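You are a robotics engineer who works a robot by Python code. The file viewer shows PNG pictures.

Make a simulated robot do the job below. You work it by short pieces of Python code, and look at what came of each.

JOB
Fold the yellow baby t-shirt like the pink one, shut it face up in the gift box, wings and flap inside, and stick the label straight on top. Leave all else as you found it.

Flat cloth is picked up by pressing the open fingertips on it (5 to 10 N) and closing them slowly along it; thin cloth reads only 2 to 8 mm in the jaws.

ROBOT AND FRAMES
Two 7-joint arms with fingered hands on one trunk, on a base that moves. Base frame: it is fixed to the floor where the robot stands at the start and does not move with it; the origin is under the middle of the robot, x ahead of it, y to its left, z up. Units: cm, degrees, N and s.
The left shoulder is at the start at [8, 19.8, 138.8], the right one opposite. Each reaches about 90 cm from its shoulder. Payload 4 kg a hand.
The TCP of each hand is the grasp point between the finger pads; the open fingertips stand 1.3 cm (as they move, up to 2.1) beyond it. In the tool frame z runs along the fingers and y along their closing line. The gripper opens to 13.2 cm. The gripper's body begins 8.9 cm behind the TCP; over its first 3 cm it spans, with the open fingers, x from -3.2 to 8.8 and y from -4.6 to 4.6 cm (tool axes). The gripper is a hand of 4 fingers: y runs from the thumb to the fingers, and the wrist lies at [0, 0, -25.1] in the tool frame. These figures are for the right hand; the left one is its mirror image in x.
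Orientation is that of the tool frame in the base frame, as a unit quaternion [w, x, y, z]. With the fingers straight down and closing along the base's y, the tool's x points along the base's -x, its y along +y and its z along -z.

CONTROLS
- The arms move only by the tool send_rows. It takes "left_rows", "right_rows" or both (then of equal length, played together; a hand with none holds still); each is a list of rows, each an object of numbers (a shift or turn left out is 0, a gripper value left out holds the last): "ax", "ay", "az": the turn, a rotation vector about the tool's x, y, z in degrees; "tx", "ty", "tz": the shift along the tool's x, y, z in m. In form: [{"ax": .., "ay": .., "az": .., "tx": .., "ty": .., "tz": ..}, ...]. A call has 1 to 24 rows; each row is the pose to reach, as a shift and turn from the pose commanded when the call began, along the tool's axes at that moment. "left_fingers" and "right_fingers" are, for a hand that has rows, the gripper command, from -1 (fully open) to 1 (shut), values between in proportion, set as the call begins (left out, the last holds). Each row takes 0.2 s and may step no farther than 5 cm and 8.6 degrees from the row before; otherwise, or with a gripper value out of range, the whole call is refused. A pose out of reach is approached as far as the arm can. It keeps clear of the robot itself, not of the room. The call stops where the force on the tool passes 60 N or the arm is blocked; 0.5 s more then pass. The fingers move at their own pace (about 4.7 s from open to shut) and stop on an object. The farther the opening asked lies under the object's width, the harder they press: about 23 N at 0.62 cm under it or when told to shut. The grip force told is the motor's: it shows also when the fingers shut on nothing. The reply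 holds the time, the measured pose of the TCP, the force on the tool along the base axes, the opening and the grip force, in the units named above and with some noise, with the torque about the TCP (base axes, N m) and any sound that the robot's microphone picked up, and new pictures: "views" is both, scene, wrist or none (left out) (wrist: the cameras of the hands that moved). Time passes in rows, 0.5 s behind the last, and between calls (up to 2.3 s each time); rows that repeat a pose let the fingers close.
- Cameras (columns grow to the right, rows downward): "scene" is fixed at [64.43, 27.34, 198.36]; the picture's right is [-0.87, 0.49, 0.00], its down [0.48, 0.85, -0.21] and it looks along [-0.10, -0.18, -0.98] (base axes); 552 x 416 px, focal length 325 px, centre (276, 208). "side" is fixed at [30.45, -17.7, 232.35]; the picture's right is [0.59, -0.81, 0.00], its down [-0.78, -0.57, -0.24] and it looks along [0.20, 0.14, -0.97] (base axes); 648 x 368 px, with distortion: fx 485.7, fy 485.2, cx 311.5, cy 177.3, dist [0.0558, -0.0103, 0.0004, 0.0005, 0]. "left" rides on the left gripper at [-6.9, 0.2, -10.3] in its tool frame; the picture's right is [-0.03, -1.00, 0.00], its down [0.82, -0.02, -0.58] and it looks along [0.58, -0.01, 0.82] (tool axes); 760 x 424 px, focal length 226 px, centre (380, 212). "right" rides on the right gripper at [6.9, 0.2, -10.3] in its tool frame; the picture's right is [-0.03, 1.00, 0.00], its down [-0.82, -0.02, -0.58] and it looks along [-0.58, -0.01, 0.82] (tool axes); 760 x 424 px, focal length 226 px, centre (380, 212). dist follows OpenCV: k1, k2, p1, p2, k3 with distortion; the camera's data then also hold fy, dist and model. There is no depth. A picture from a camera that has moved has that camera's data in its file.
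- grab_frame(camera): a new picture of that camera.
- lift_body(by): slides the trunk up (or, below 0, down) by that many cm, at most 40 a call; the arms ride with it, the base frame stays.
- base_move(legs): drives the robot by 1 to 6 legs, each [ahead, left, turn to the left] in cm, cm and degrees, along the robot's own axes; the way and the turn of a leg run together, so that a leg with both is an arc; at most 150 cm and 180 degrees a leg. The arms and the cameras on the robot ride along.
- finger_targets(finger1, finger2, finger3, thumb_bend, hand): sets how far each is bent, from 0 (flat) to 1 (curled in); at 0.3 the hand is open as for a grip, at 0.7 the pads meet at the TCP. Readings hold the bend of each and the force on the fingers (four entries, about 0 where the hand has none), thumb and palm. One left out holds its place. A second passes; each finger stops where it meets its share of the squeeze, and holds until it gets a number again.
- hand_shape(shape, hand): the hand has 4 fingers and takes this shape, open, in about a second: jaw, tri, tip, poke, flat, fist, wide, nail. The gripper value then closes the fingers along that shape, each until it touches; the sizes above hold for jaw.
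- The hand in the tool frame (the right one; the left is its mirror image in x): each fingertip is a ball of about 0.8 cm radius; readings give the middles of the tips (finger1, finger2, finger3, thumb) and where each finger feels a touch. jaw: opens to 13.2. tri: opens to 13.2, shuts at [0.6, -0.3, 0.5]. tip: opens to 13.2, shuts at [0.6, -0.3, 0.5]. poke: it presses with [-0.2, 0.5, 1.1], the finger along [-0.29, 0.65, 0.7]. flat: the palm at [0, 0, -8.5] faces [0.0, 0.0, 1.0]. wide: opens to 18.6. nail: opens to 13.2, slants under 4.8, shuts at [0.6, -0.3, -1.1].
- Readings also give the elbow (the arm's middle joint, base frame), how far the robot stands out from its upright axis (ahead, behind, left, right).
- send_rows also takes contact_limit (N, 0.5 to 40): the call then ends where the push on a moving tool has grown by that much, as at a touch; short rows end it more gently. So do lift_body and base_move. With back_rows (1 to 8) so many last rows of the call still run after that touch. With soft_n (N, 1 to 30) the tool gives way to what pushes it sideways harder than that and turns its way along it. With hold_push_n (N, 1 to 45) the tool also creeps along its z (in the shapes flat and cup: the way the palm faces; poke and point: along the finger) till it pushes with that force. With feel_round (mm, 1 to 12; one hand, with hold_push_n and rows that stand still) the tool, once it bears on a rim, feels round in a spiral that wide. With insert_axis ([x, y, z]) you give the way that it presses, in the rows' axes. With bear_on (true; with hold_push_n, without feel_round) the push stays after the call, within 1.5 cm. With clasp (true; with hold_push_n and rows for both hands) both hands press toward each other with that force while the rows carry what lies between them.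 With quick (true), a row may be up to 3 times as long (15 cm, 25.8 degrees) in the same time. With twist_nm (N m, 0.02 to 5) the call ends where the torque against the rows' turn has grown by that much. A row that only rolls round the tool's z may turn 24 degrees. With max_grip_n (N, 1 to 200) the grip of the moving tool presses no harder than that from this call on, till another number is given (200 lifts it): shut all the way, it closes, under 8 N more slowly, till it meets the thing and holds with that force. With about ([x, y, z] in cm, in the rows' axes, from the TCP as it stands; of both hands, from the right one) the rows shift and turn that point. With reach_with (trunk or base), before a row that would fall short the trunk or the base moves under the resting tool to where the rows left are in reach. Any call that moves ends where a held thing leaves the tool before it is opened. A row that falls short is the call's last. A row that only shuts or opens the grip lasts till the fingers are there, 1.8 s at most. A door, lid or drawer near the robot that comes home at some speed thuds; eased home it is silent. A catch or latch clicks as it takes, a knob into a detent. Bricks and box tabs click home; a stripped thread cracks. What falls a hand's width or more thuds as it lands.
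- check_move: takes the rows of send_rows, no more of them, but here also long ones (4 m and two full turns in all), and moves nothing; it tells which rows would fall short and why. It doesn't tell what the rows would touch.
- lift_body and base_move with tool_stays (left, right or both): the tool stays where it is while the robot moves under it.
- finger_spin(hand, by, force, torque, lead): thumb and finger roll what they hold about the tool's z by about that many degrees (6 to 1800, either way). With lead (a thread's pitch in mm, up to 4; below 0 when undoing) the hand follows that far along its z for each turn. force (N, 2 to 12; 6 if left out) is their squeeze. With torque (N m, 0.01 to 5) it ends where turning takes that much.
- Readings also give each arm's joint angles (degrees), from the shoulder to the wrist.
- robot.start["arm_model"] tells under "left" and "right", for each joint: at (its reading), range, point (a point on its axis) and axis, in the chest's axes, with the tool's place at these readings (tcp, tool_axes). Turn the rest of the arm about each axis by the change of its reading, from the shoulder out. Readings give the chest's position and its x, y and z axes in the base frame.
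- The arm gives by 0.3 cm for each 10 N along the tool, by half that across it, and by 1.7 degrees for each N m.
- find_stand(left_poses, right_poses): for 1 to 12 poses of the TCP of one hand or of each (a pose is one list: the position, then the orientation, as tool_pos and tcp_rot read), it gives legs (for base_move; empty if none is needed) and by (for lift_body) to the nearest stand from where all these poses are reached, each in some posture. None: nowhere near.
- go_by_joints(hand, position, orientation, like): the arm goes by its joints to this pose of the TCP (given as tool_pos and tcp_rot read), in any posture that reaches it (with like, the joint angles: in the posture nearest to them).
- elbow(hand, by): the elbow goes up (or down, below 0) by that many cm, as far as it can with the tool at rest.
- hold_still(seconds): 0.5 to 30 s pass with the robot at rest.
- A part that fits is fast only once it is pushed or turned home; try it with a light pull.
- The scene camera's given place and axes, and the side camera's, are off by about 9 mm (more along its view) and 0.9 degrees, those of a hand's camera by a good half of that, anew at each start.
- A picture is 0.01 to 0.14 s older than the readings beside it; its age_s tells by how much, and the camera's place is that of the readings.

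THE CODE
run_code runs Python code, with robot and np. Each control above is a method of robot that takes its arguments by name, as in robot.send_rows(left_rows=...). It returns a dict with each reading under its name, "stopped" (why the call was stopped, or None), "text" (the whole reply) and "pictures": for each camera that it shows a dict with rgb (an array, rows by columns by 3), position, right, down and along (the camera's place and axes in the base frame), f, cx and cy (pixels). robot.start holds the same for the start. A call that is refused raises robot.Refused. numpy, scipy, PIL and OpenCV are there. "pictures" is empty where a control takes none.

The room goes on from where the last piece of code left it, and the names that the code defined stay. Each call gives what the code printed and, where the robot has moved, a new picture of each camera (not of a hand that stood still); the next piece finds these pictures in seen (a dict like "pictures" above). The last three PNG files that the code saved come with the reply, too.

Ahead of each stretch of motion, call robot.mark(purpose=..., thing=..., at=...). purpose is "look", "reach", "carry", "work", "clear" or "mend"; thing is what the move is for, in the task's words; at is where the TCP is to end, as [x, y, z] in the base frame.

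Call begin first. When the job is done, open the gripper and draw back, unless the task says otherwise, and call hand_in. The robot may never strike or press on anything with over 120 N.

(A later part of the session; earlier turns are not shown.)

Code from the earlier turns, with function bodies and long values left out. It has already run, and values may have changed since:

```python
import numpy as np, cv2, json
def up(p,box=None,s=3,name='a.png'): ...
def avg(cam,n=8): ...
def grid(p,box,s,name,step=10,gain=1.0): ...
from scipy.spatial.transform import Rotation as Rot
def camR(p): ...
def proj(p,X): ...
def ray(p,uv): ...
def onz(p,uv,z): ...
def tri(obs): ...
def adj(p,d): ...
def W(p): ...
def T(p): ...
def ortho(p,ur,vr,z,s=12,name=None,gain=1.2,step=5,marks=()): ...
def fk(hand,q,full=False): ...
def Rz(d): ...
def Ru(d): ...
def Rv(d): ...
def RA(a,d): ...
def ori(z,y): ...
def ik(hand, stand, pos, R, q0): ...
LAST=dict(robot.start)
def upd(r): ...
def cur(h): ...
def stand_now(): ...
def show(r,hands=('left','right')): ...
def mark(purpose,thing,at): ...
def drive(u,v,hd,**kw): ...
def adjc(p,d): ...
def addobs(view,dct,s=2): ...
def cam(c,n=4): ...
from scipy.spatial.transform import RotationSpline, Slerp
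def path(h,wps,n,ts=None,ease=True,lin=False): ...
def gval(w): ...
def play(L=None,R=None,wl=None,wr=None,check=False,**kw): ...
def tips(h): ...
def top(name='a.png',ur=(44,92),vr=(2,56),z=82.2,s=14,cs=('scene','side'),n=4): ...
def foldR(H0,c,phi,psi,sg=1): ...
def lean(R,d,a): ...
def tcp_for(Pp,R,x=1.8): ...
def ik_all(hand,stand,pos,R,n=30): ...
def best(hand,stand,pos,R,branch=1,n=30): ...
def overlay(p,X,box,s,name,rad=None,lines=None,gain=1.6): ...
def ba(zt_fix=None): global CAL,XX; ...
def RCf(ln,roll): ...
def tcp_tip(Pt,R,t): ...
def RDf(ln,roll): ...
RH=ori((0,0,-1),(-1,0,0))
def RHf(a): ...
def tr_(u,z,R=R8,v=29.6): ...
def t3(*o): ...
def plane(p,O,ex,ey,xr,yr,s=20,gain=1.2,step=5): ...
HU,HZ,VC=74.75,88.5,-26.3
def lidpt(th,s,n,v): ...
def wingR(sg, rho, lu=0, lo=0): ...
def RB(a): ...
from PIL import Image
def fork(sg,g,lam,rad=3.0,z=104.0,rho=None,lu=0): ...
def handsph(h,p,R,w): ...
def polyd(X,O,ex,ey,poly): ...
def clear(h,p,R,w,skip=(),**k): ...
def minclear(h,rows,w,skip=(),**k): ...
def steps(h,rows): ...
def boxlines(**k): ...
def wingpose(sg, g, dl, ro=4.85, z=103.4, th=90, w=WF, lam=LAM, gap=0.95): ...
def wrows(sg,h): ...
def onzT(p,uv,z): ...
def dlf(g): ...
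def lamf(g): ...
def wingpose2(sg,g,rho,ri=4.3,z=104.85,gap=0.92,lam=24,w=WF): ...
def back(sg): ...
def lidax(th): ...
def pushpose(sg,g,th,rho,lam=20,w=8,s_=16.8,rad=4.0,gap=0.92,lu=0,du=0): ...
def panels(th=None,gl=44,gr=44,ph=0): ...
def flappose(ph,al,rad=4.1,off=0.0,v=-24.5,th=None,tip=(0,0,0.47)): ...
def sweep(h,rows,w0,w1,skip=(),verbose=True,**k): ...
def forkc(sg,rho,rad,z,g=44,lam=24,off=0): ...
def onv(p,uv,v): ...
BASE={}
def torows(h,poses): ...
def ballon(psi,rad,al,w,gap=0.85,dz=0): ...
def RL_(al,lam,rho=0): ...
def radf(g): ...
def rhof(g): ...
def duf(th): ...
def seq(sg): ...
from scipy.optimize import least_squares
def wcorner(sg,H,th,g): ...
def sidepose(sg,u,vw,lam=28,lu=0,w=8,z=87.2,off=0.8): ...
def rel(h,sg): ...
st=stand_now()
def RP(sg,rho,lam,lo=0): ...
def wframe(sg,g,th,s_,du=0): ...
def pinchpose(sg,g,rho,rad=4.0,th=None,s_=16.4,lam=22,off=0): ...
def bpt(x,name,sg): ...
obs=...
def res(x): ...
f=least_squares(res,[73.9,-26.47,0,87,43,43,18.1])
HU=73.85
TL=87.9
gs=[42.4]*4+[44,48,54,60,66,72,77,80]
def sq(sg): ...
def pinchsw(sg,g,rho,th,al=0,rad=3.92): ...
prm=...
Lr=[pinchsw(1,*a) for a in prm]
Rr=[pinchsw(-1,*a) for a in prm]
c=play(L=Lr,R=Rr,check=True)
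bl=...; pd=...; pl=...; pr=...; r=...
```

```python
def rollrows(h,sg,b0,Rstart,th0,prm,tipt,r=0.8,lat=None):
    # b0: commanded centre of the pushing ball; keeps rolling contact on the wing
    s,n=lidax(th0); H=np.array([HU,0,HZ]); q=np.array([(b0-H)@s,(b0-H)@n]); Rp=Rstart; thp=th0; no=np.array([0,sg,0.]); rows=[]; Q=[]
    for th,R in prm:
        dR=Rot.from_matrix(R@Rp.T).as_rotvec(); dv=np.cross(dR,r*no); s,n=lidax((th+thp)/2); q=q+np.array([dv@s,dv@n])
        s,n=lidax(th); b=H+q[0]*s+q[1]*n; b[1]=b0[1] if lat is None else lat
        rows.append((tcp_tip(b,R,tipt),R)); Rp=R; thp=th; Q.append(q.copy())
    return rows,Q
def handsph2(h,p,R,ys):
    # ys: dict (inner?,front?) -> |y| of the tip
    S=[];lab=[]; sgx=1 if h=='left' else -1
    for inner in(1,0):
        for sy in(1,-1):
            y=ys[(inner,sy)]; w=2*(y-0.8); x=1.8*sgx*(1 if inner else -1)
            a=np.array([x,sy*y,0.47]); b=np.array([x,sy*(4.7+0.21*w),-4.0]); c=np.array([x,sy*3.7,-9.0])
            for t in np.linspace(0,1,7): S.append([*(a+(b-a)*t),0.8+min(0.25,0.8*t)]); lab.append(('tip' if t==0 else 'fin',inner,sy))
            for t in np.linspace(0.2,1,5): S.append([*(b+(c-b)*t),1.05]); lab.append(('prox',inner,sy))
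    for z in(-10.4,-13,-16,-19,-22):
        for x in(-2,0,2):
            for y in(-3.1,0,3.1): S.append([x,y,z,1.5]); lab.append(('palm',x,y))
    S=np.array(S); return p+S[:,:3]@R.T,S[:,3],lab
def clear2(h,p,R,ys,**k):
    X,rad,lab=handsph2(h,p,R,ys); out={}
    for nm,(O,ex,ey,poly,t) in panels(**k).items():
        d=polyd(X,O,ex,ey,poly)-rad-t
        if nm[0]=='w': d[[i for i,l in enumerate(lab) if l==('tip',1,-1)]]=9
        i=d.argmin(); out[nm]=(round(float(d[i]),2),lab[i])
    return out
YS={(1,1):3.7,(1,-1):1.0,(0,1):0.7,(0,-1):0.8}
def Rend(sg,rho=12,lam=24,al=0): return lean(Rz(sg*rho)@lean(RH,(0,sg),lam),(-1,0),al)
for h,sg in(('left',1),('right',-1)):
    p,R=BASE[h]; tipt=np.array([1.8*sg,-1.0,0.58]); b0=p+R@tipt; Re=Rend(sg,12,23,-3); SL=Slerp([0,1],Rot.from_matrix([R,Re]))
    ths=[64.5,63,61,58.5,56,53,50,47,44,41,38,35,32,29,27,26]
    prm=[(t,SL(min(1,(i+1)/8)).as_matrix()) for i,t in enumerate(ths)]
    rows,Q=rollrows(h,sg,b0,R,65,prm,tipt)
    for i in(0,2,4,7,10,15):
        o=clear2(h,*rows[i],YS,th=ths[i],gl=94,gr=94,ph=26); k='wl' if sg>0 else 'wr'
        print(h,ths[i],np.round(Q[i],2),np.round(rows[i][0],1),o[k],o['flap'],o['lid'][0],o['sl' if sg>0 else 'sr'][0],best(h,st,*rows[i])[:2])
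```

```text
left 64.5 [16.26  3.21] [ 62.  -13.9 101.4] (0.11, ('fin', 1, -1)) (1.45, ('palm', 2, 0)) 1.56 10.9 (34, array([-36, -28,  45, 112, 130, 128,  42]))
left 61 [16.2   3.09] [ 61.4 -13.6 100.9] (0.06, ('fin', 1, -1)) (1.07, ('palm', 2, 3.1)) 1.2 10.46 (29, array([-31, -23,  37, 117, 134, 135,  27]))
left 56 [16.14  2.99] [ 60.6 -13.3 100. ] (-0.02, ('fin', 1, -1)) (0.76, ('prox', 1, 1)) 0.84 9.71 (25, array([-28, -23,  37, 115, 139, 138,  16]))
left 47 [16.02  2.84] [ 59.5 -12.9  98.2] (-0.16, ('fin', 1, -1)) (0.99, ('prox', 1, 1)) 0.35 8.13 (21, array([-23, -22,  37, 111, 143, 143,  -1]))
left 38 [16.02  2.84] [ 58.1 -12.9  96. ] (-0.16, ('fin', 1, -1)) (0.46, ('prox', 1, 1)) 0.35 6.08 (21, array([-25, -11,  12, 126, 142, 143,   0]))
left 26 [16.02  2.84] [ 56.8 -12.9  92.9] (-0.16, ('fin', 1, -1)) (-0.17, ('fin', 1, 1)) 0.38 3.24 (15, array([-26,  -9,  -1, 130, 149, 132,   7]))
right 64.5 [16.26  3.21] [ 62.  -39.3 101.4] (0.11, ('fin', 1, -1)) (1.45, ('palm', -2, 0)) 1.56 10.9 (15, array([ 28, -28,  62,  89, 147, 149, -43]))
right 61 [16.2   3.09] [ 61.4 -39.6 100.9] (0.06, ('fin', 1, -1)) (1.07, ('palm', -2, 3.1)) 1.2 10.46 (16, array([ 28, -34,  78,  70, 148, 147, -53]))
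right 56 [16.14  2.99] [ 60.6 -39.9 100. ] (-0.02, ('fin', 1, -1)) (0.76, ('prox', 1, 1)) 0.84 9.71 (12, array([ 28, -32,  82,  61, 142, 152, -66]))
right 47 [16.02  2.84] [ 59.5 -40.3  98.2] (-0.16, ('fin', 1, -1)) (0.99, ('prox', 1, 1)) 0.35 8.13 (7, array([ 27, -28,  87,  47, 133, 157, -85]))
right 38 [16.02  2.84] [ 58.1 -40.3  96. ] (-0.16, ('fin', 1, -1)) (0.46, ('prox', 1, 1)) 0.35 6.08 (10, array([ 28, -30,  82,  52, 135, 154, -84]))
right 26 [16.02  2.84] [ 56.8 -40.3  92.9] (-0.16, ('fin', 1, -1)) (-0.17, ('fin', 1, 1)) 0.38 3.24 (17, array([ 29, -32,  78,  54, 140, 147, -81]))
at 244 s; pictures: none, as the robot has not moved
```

```python
for rho,lam,al,yf in((14,28,-3,3.3),(14,28,3,3.3),(10,30,0,3.3),(18,30,-5,3.2),(14,32,-4,3.2)):
    YS[(1,1)]=yf; o_=[]
    for h,sg in(('left',1),('right',-1)):
        p,R=BASE[h]; tipt=np.array([1.8*sg,-1.0,0.58]); b0=p+R@tipt; Re=Rend(sg,rho,lam,al); SL=Slerp([0,1],Rot.from_matrix([R,Re]))
        prm=[(t,SL(min(1,(i+1)/8)).as_matrix()) for i,t in enumerate(ths)]
        rows,Q=rollrows(h,sg,b0,R,65,prm,tipt)
        o_.append([best(h,st,*rows[i])[0] for i in(4,7,11,15)])
        if sg>0:
            cs=[clear2(h,rows[i][0]+np.array([0,0.3,0]),rows[i][1],YS,th=ths[i],gl=94,gr=94,ph=26) for i in range(16)]
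            o_.append((min(c['wl'] for c in cs),min(c['flap'] for c in cs),min(c['lid'][0] for c in cs),np.round(Q[-1],2)))
    print(rho,lam,al,yf,o_)
```

```text
14 28 -3 3.3 [[22, 16, 10, 6], ((0.14, ('tip', 1, 1)), (0.31, ('fin', 1, 1)), 0.8, array([15.99,  2.89])), [13, 8, 13, 17]]
14 28 3 3.3 [[21, 14, 9, 5], ((0.11, ('tip', 1, 1)), (0.63, ('fin', 1, 1)), 0.79, array([16.01,  2.88])), [14, 12, 15, 15]]
10 30 0 3.3 [[19, 11, 5, 1], ((0.11, ('tip', 1, 1)), (1.04, ('fin', 1, 1)), 0.74, array([15.95,  2.85])), [13, 8, 13, 17]]
18 30 -5 3.2 [[21, 13, 8, 3], ((0.11, ('tip', 1, 1)), (-0.05, ('fin', 1, 1)), 0.97, array([15.99,  2.96])), [13, 8, 13, 17]]
14 32 -4 3.2 [[18, 8, 3, -1], ((0.03, ('tip', 1, 1)), (0.6, ('fin', 1, 1)), 0.92, array([15.94,  2.92])), [12, 7, 11, 15]]
at 244 s; pictures: none, as the robot has not moved
```

```python
mark('work','lid of the gift box',BASE['left'][0])
for h in('left','right'):
    r=upd(robot.finger_targets(finger2=0.53,hand=h)); show(r,[h]); print(r[h+'_fingertips'],r.get(h+'_touch'))
show(r); print(tips('left'),tips('right'))
pl=cam('left',3); pr=cam('right',3)
bl=boxlines(th=65.5,ph=26,gl=95,gr=95)
overlay(pl,None,(60,0,560,424),2,'a.png',lines=bl)
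overlay(pr,None,(200,0,700,424),2,'b.png',lines=bl)
```

```text
t 245.4 stopped None
left pos [ 61.9  -14.   101.64] z [ 0.39 -0.25 -0.88] y [-0.67 -0.74 -0.08] F [-0.34  0.75  3.6 ] w 0.0 gf 1.8 ff [0.1, 0.0, 3.6, 0.0, 0.0, 0.1] q [-39 -25  41 115 126 130  46]
[[-1.88, 0.64, 0.53], [1.78, 1.78, 0.55], [1.82, -1.31, 0.62], [-1.82, -0.8, 0.53]] [None, None, [2.24, -0.89, 0.95], None]
t 246.7 stopped None
right pos [ 61.93 -39.22 101.58] z [ 0.4   0.25 -0.88] y [-0.66  0.75 -0.09] F [ 1.17 -3.65  3.2 ] w 0.0 gf 1.7 ff [0.0, 0.0, 2.9, 0.0, 0.0, 0.0] q [ 28 -34  67  89 154 140 -32]
[[1.84, 0.75, 0.52], [-1.76, 1.82, 0.55], [-1.87, -1.5, 0.73], [1.72, -0.64, 0.46]] [None, None, [-2.15, -1.03, 0.84], None]
t 246.7 stopped None
left pos [ 61.95 -14.01 101.63] z [ 0.39 -0.26 -0.88] y [-0.67 -0.74 -0.08] F [ 0.33 -0.14  3.4 ] w 0.0 gf 1.1 ff [0.0, 0.0, 2.5, 0.1, 0.1, 0.1] q [-39 -25  41 115 126 130  46]
right pos [ 61.93 -39.22 101.58] z [ 0.4   0.25 -0.88] y [-0.66  0.75 -0.09] F [ 1.17 -3.65  3.2 ] w 0.0 gf 1.7 ff [0.0, 0.0, 2.9, 0.0, 0.0, 0.0] q [ 28 -34  67  89 154 140 -32]
[[ 60.54 -13.45 100.24]
 [ 61.11 -17.58 101.67]
 [ 64.28 -14.32 101.96]
 [ 61.54 -12.42 100.39]] [[ 60.47 -39.67 100.21]
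 [ 62.07 -36.64 101.74]
 [ 64.41 -39.   101.92]
 [ 61.44 -40.65 100.44]]
at 247 s; pictures: scene, side, a.png, b.png
```

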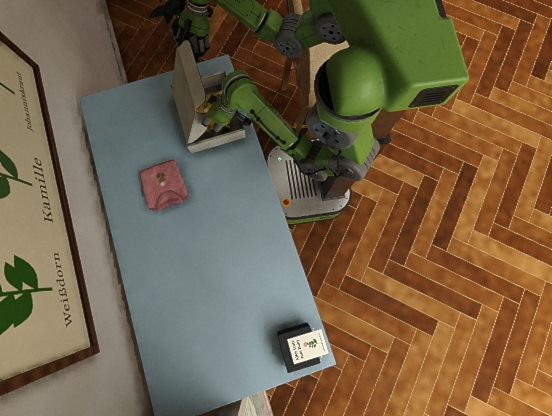

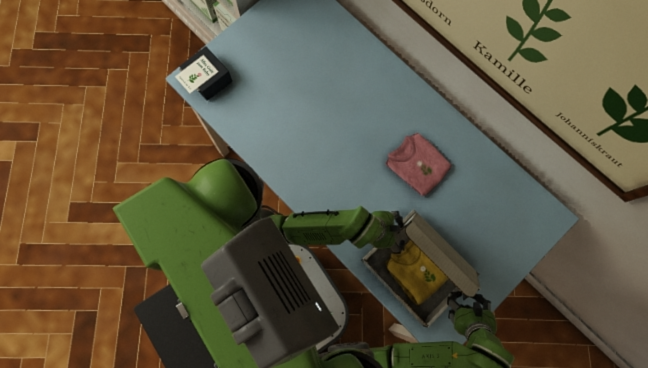

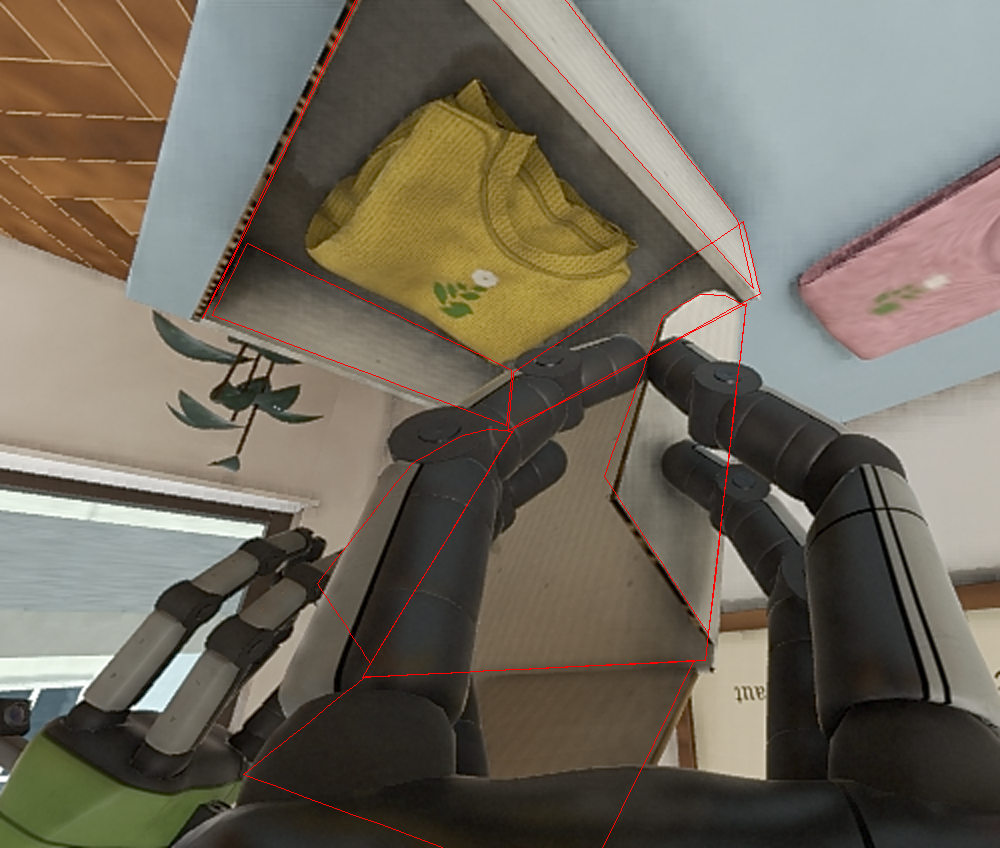

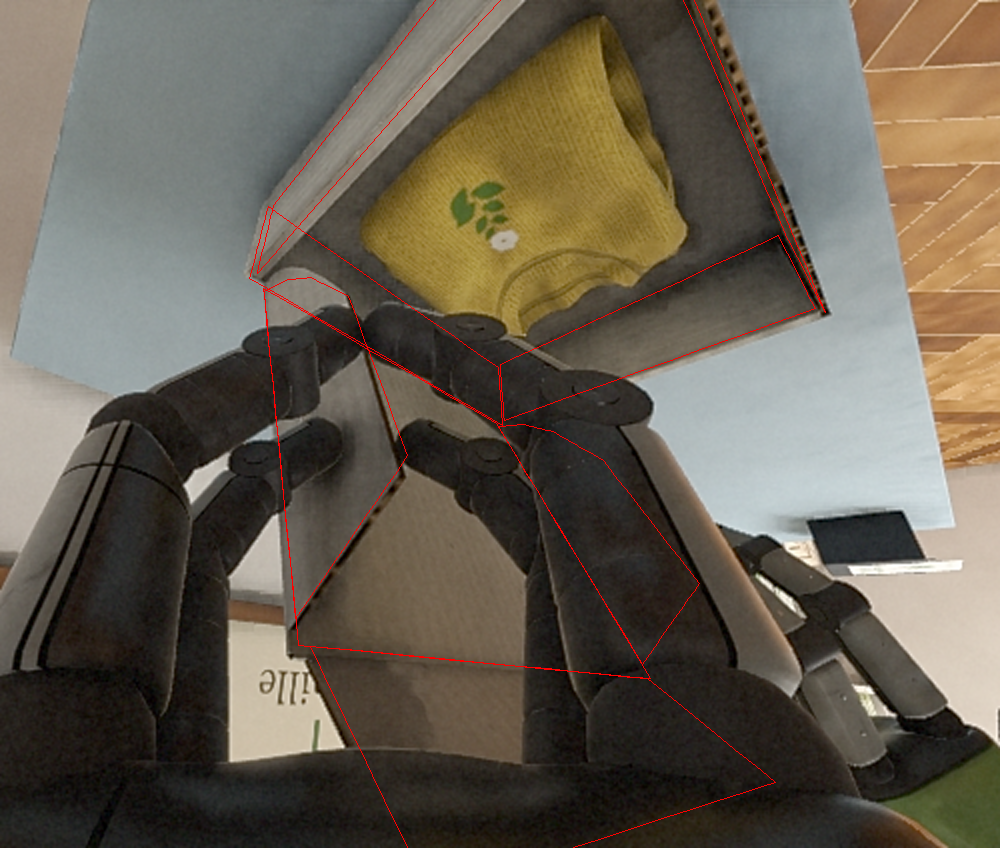

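```python
ths=[65,64.5,63.5,62,60,58,56,54,52,50,48,46]
RS={}; SW={}
for h,sg in(('left',1),('right',-1)):
    p,R=BASE[h]; tipt=np.array(LAST[h+'_fingertips'][2]); b0=p+R@tipt; Re=Rend(sg,14,28,0); SL=Slerp([0,1],Rot.from_matrix([R,Re]))
    fr=[0.02,0.07,0.16,0.28,0.41,0.54,0.67,0.79,0.89,0.96,1,1]
    prm=[(t,SL(f).as_matrix()) for f,t in zip(fr,ths)]
    rows,Q=rollrows(h,sg,b0,R,65,prm,tipt,lat=b0[1]-sg*0.25)
    RS[h]=rows; SW[h]=dict(tipt=tipt,q=Q[-1],lat=b0[1]-sg*0.25,R=Re); print(h,tipt,b0,Q[-1],steps(h,rows))
c=play(L=RS['left'],R=RS['right'],check=True)
if 'short' not in c['text']:
    mark('work','lid of the gift box',RS['left'][-1][0])
    r=play(L=RS['left'],R=RS['right']); BASE['left']=RS['left'][-1]; BASE['right']=RS['right'][-1]
    print([l for l in r['text'].split('\n') if 'touch' in l or 'tips' in l or 'bend' in l]); print(BASE['left'][0],BASE['right'][0]); print(tips('left'),tips('right'))
    pl=cam('left',4); pr=cam('right',4); pd=cam('side',4)
    bl=boxlines(th=46,ph=26,gl=94,gr=94)
    overlay(pl,None,(100,0,600,424),2,'a.png',lines=bl)
    overlay(pr,None,(160,0,660,424),2,'b.png',lines=bl)
    overlay(pd,None,(340,160,560,350),5,'c.png',lines=bl)
```

```text
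left [ 1.82 -1.35  0.7 ] [ 64.3  -14.35 101.81] [15.81  2.65] (np.float64(0.56), np.float64(4.49))
right [-1.87 -1.5   0.73] [ 64.44 -38.93 101.82] [15.76  2.51] (np.float64(0.56), np.float64(4.49))
check: every row is in reach
left fingertips at the last pose, as now bent (base frame): [[55.2, -22.0, 96.5], [52.9, -25.4, 98.1], [57.5, -25.1, 98.0], [56.7, -21.9, 96.5]]
right fingertips at the last pose, as now bent (base frame): [[49.9, -51.1, 96.5], [50.2, -47.8, 98.2], [53.2, -49.0, 98.0], [51.2, -51.7, 96.5]]
t 249.5 stopped None
left pos [ 59.15 -13.    97.84] z [ 0.12 -0.45 -0.88] y [-0.97 -0.24 -0.  ] F [-0.39 -1.8   2.5 ] w 0.0 gf 0.1 ff [0.0, 0.1, 0.0, 0.1, 0.0, 0.0] q [-23 -29  37 114 154 126   9]
right pos [ 59.1  -40.29  97.81] z [ 0.12  0.45 -0.89] y [-0.97  0.24 -0.01] F [2.73 0.08 0.4 ] w 0.0 gf 0.1 ff [0.1, 0.0, 0.0, 0.0, 0.0, 0.0] q [ 31 -29  83  52 141 156 -85]
['left_bend: [0.7, 0.53, 0.63, 0.7]', 'left_fingertips: [[-1.88, 0.64, 0.53], [1.75, 3.51, 0.56], [1.78, -1.83, 0.88], [-1.82, -0.8, 0.53]]', 'right_bend: [0.7, 0.53, 0.66, 0.7]', 'right_fingertips: [[1.84, 0.75, 0.52], [-1.84, 3.52, 0.55], [-1.78, -1.42, 0.63], [1.72, -0.64, 0.46]]']
[ 59.18 -13.05  97.8 ] [ 59.16 -40.25  97.86]
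[[ 58.2  -11.78  96.49]
 [ 56.17 -15.59  98.14]
 [ 61.4  -14.49  97.9 ]
 [ 59.61 -11.49  96.53]] [[ 58.04 -41.46  96.49]
 [ 56.14 -37.61  98.15]
 [ 60.93 -38.82  98.09]
 [ 59.41 -41.72  96.61]]
at 250 s; pictures: scene, right, left, side, a.png, b.png, c.png
```

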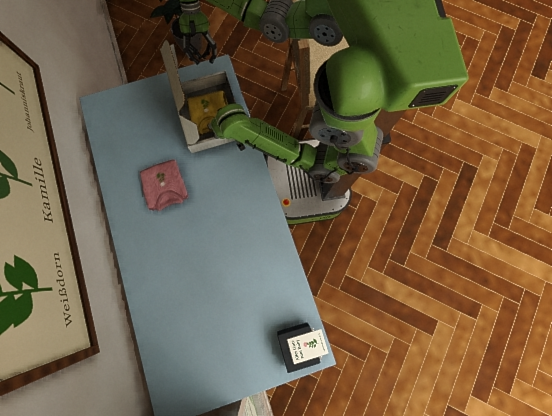

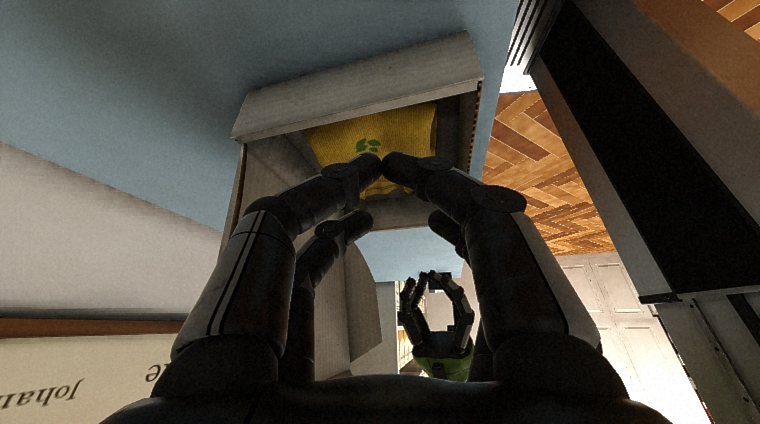

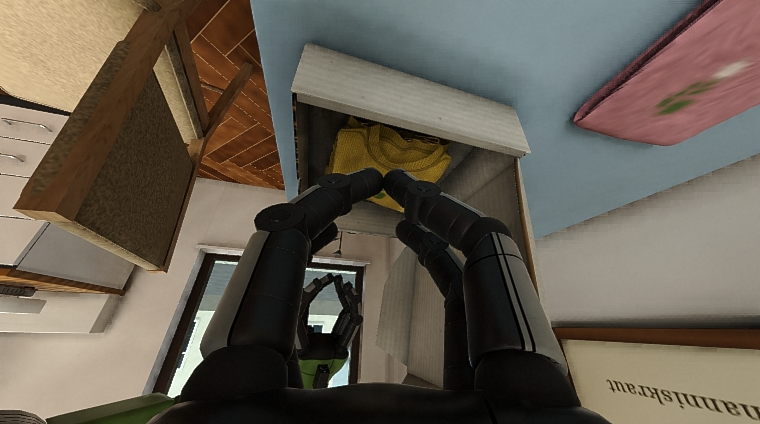

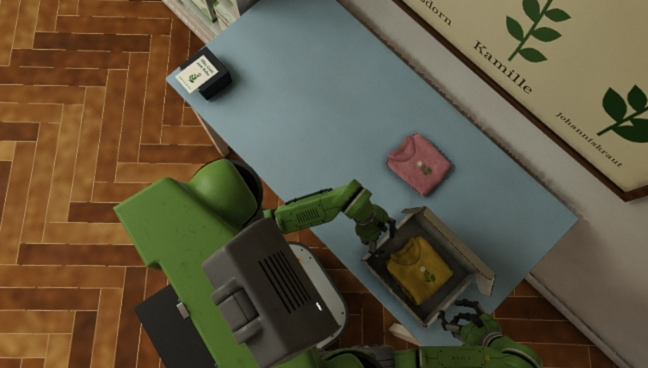

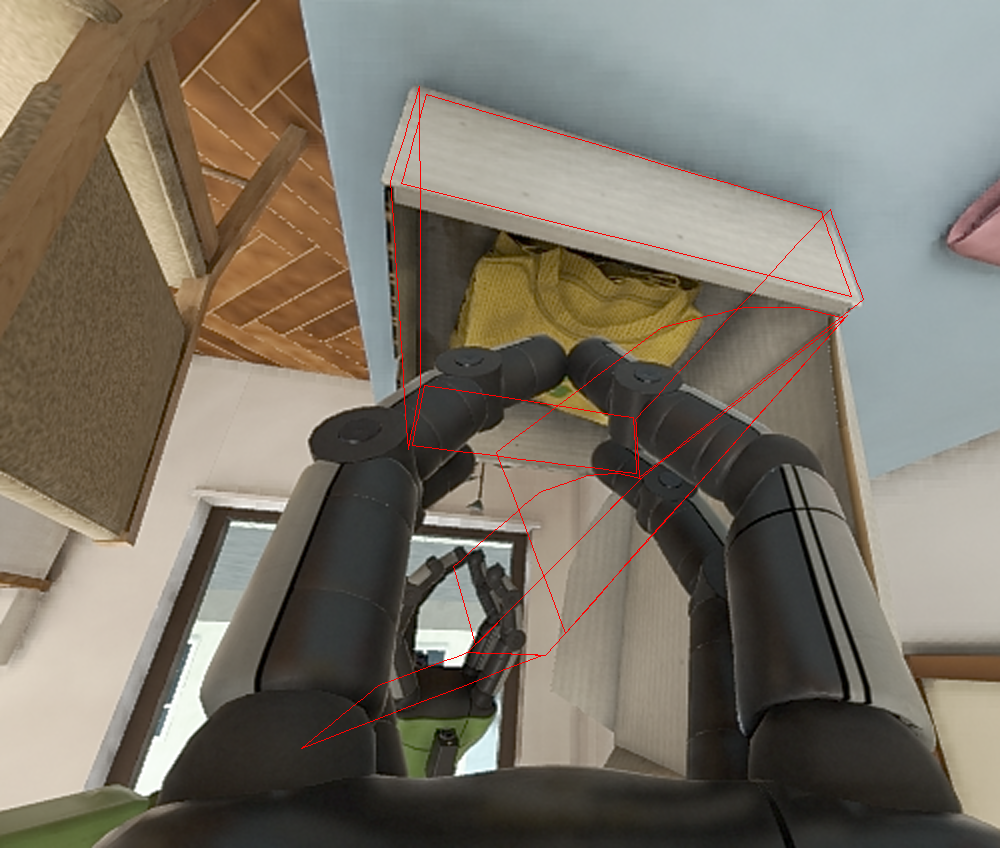

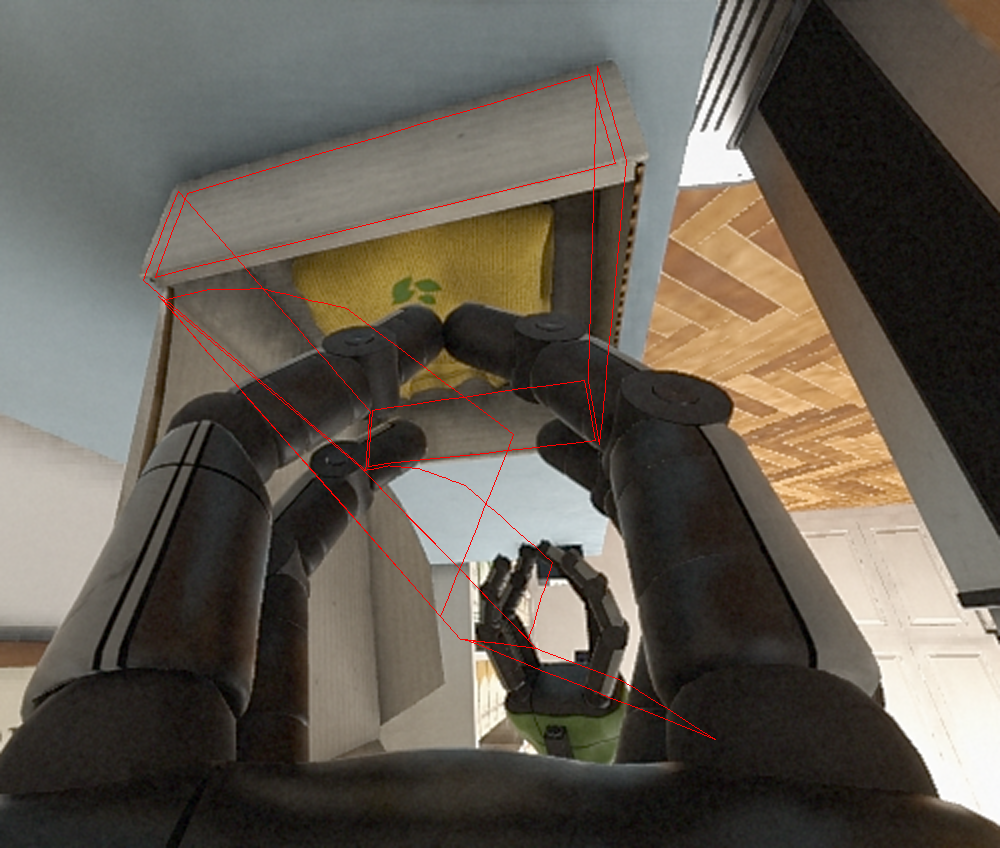

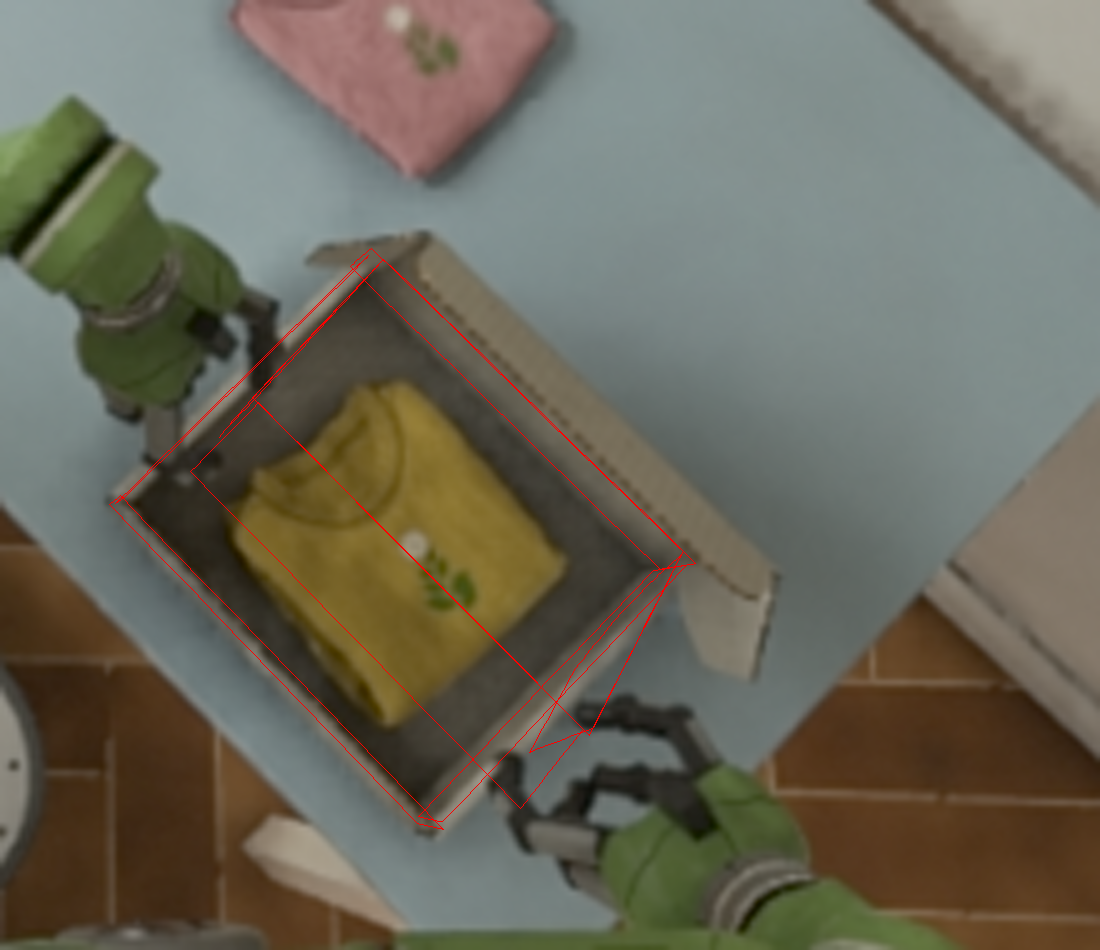

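```python
BASE.clear()
pl=cam('left',6); pr=cam('right',6); pd=cam('side',8); ps=cam('scene',8)
grid(pd,(350,190,510,335),7,'a.png',gain=1.6)
grid(ps,(150,25,260,160),8,'b.png',gain=1.6)
# finger joints from earlier pictures (left camera, outer fingers), tool frame
def tool_ray(uv,xplane,hand='left'):
    p=cam(hand,1); P,R=cur(hand); o=R.T@(T(p['position'])-P)
    d=R.T@(T(p['along'])+T(p['right'])*(uv[0]-p['cx'])/p['f']+T(p['down'])*(uv[1]-p['cy'])/p['f'])
    return np.round(o+d*(xplane-o[0])/d[0],2)
for w,pts in ((0.15,[(325,180),(272,217)]),(1.35,[(318,181),(255,218)]),(3.85,[(295,182),(237,221)]),(8,[(257,184),(206,229)])):
    print(w,[tool_ray(q,-2.75) for q in pts])
```

```text
0.15 [array([-2.75,  2.7 , -1.38]), array([-2.75,  3.91, -4.26])]
1.35 [array([-2.75,  2.99, -1.5 ]), array([-2.75,  4.45, -4.35])]
3.85 [array([-2.75,  3.95, -1.68]), array([-2.75,  4.95, -4.55])]
8 [array([-2.75,  5.46, -1.99]), array([-2.75,  5.68, -5.01])]
at 250 s; pictures: a.png, b.png
```

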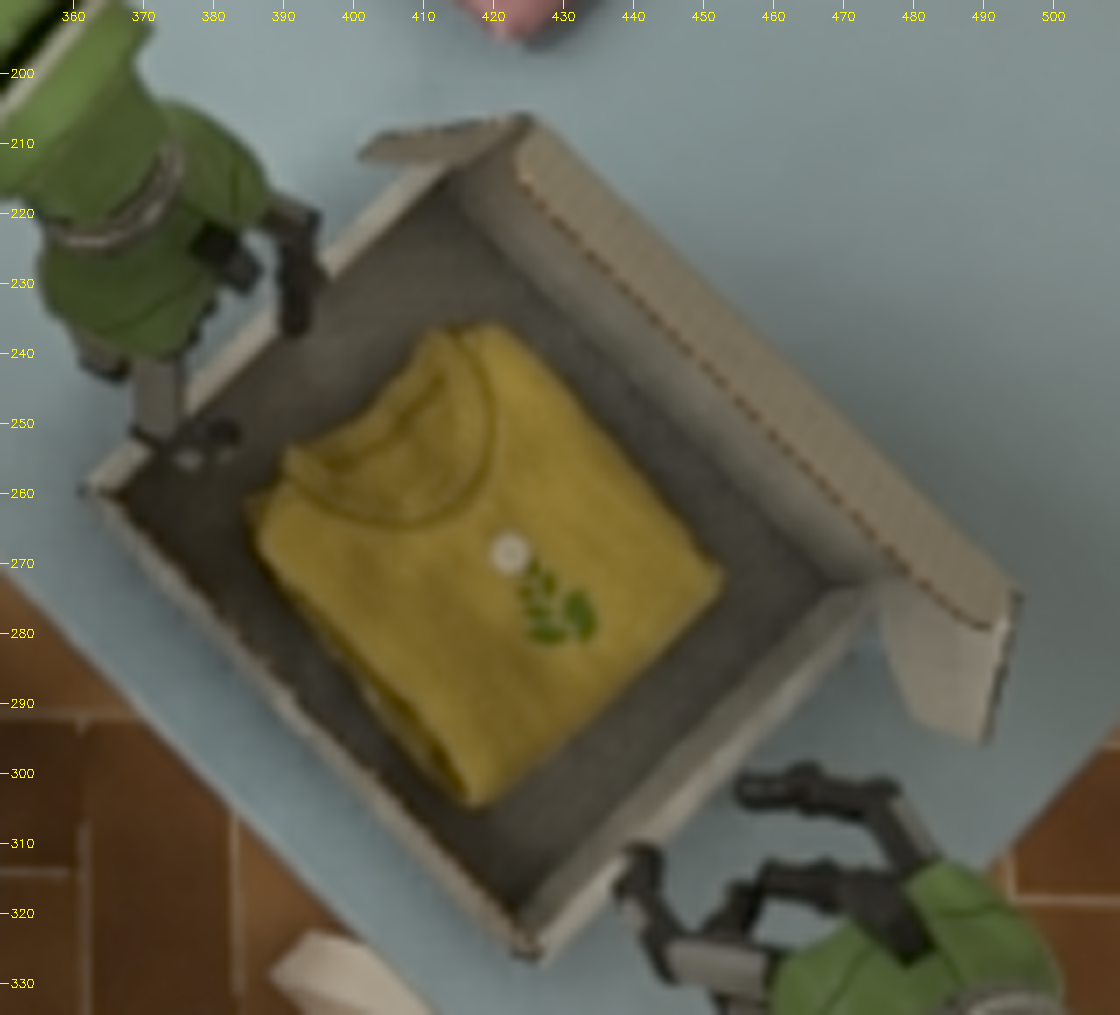

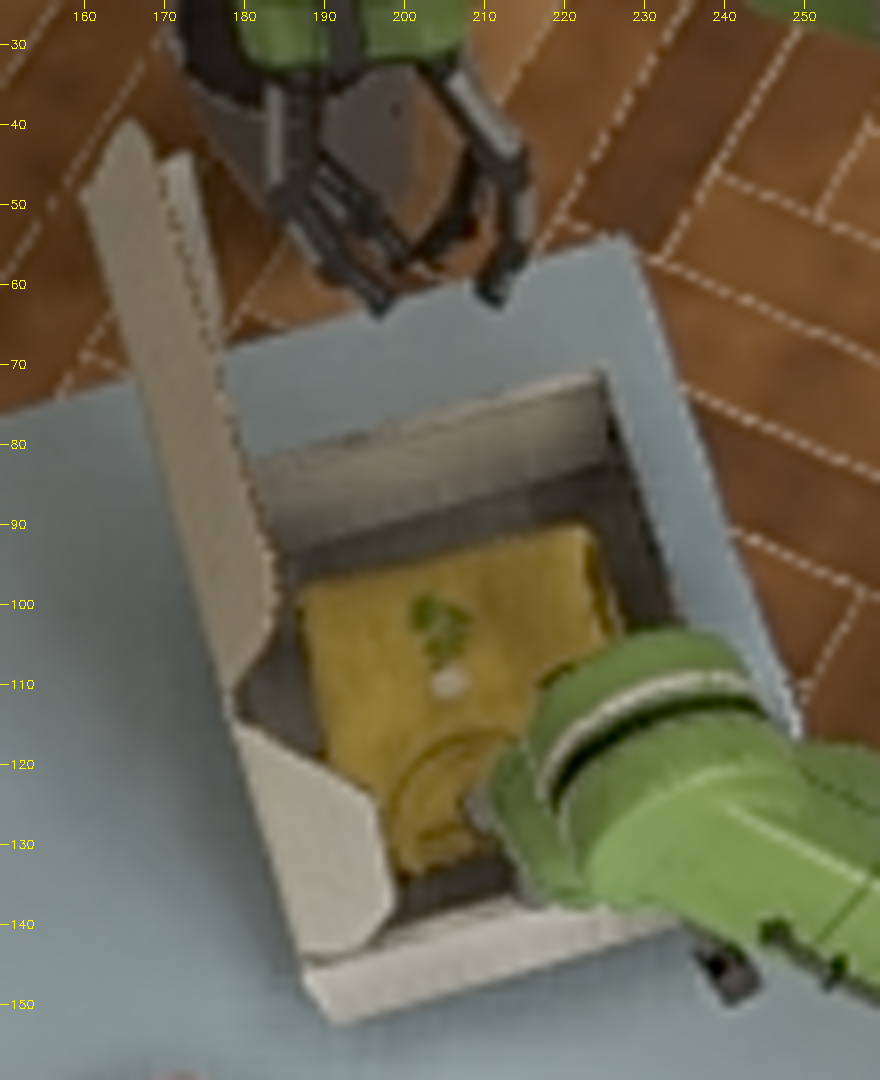

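```python
pd=cam('side',6); ps=cam('scene',6); pl=cam('left',4); pr=cam('right',4)
up(pd,(380,150,560,340),5,'a.png'); up(ps,(110,10,290,170),5,'b.png')
Image.fromarray(np.vstack([pl['rgb'],pr['rgb']])).save('c.png')
```

```text
at 250 s; pictures: a.png, b.png, c.png
```

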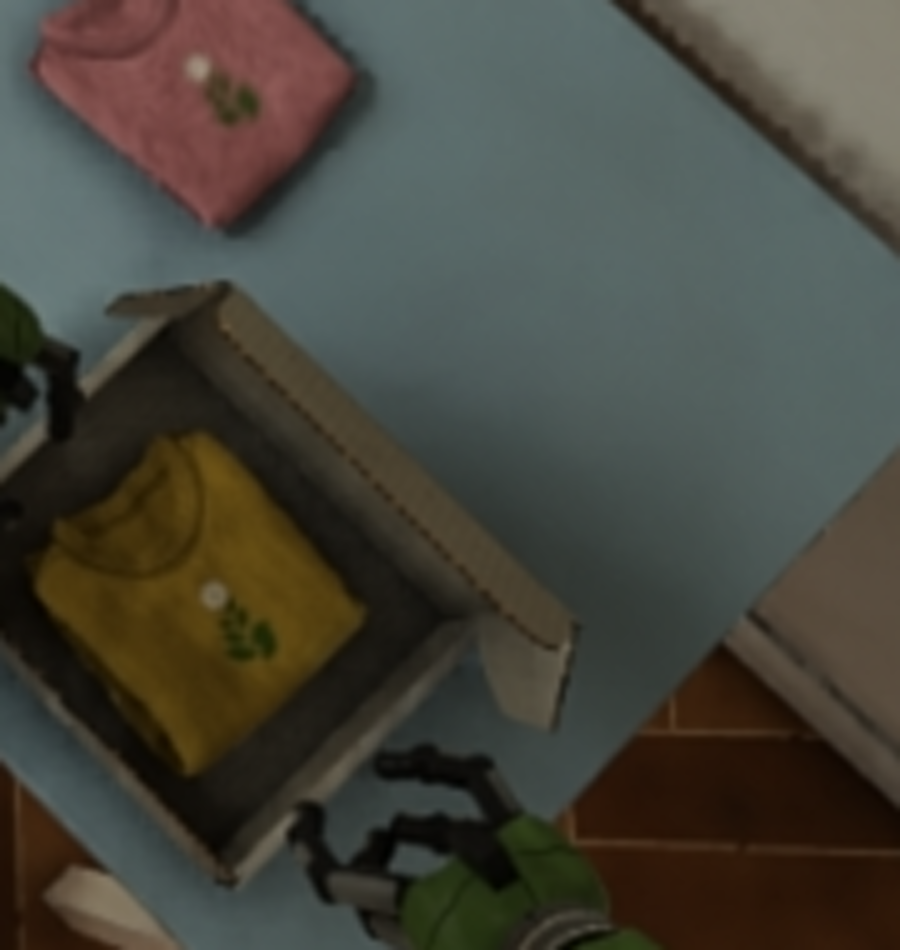

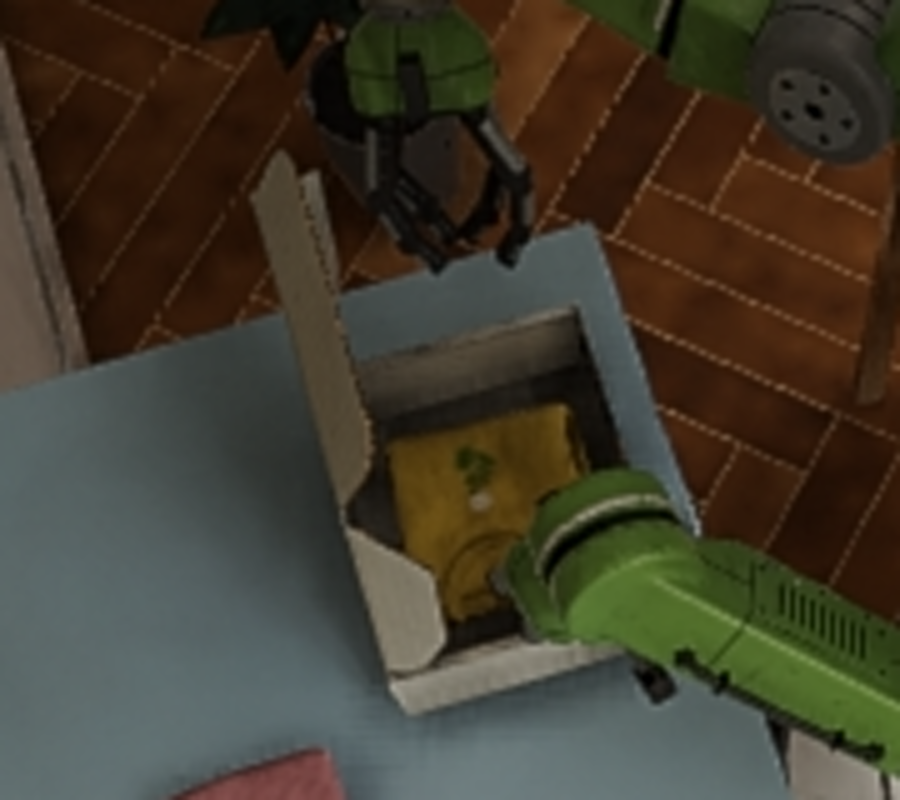

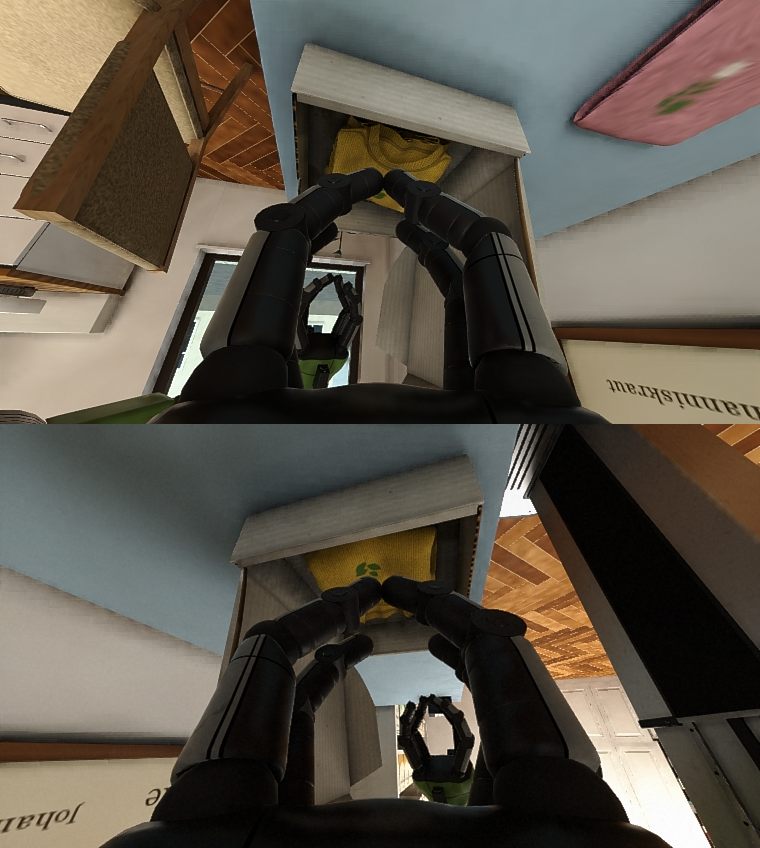

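```python
grid(pl,(280,30,545,170),5,'a.png',10,1.5); grid(pr,(220,20,500,160),5,'b.png',10,1.5)
print(RH)
print({k:v for k,v in LAST.items() if 'tips' in k or 'bend' in k or 'stands' in k or 'out' in k})
```

```text
[[-0. -1.  0.]
 [-1.  0.  0.]
 [-0.  0. -1.]]
{'left_bend': [0.7, 0.53, 0.63, 0.7], 'left_fingertips': [[-1.88, 0.64, 0.53], [1.75, 3.51, 0.56], [1.78, -1.83, 0.88], [-1.82, -0.8, 0.53]], 'right_bend': [0.7, 0.53, 0.66, 0.7], 'right_fingertips': [[1.84, 0.75, 0.52], [-1.84, 3.52, 0.55], [-1.78, -1.42, 0.63], [1.72, -0.64, 0.46]], 'stands out': [47.0, 28.0, 30.0, 45.0], 'right hand out of reach, approached as far as the arm can': 'row 1', "left joints allow a turn about the tool's z of": [180.0, -160.0], "right joints allow a turn about the tool's z of": [260.0, -90.0]}
at 250 s; pictures: a.png, b.png
```

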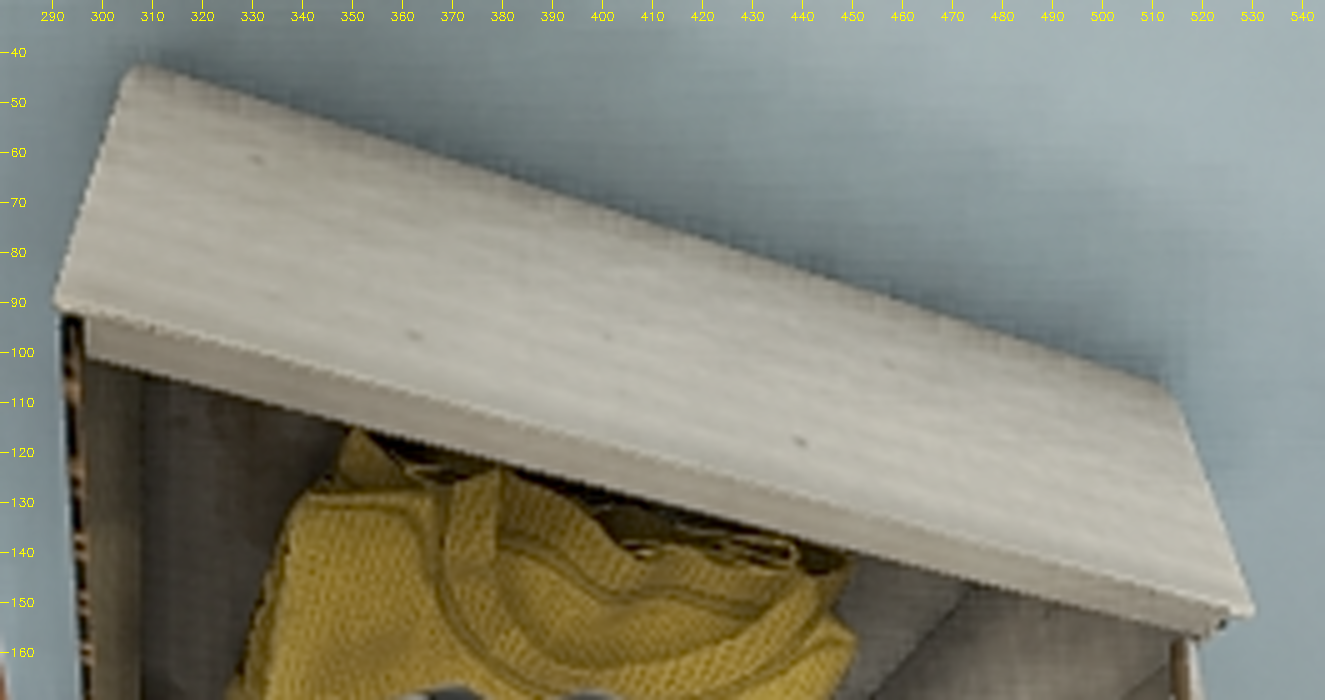

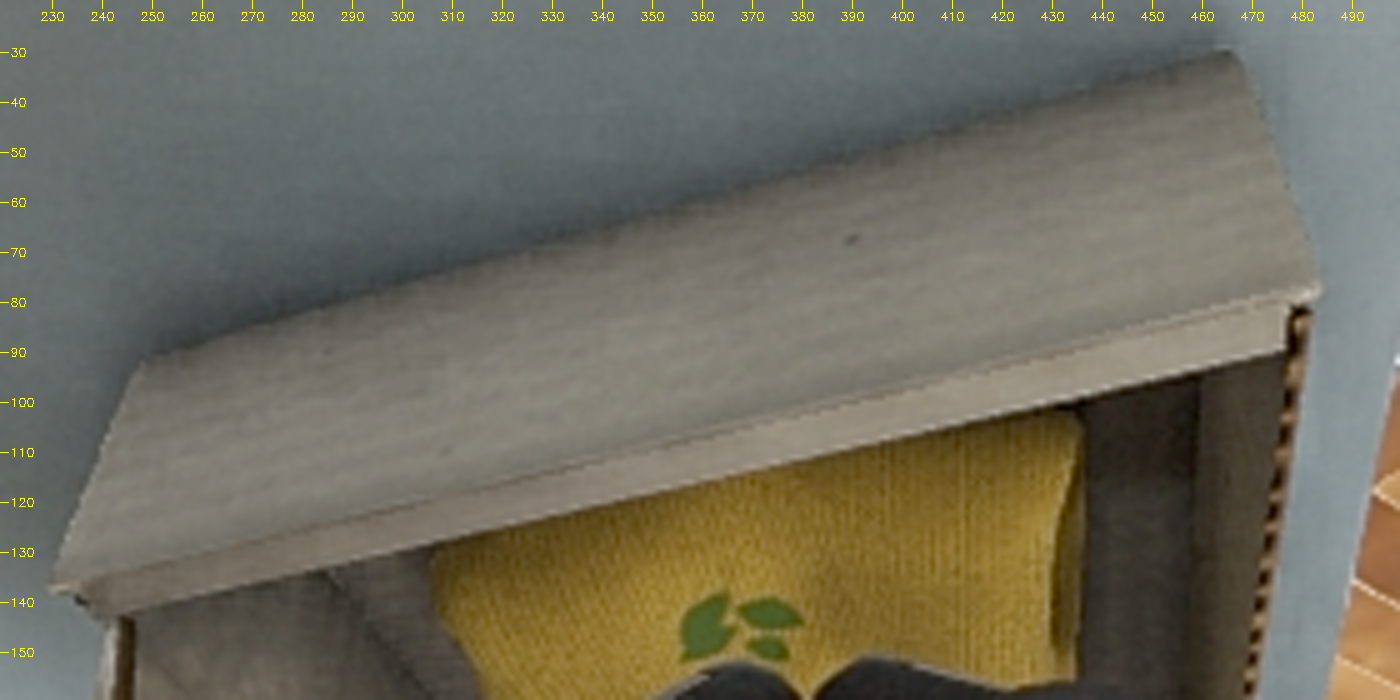

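```python
np.set_printoptions(precision=2,suppress=True,linewidth=170)
for p,nm,pts in((pl,'L',[((290,90),88.5),((530.5,152),88.5),((305,41),82.05),((513,106.5),82.05),((297,101),88.5),((521,157),88.5)]),(pr,'R',[((484,78),88.5),((229,137.5),88.5),((467,28.5),82.05),((247.5,91.5),82.05),((477,89.5),88.5),((238,143),88.5)])):
    print(nm,[onzT(p,uv,z)[:2] for uv,z in pts])
grid(pd,(395,195,505,330),8,'a.png',10,1.6); grid(ps,(150,30,260,160),8,'b.png',10,1.6)
```

```text
L [array([ 52.29, -13.86]), array([ 73.9 , -14.08]), array([ 52.25, -13.84]), array([ 73.88, -14.16]), array([ 52.73, -14.65]), array([ 73.61, -14.91])]
R [array([ 51.89, -39.33]), array([ 73.65, -39.67]), array([ 51.92, -39.43]), array([ 73.64, -39.69]), array([ 52.27, -38.55]), array([ 73.42, -38.88])]
at 250 s; pictures: a.png, b.png
```

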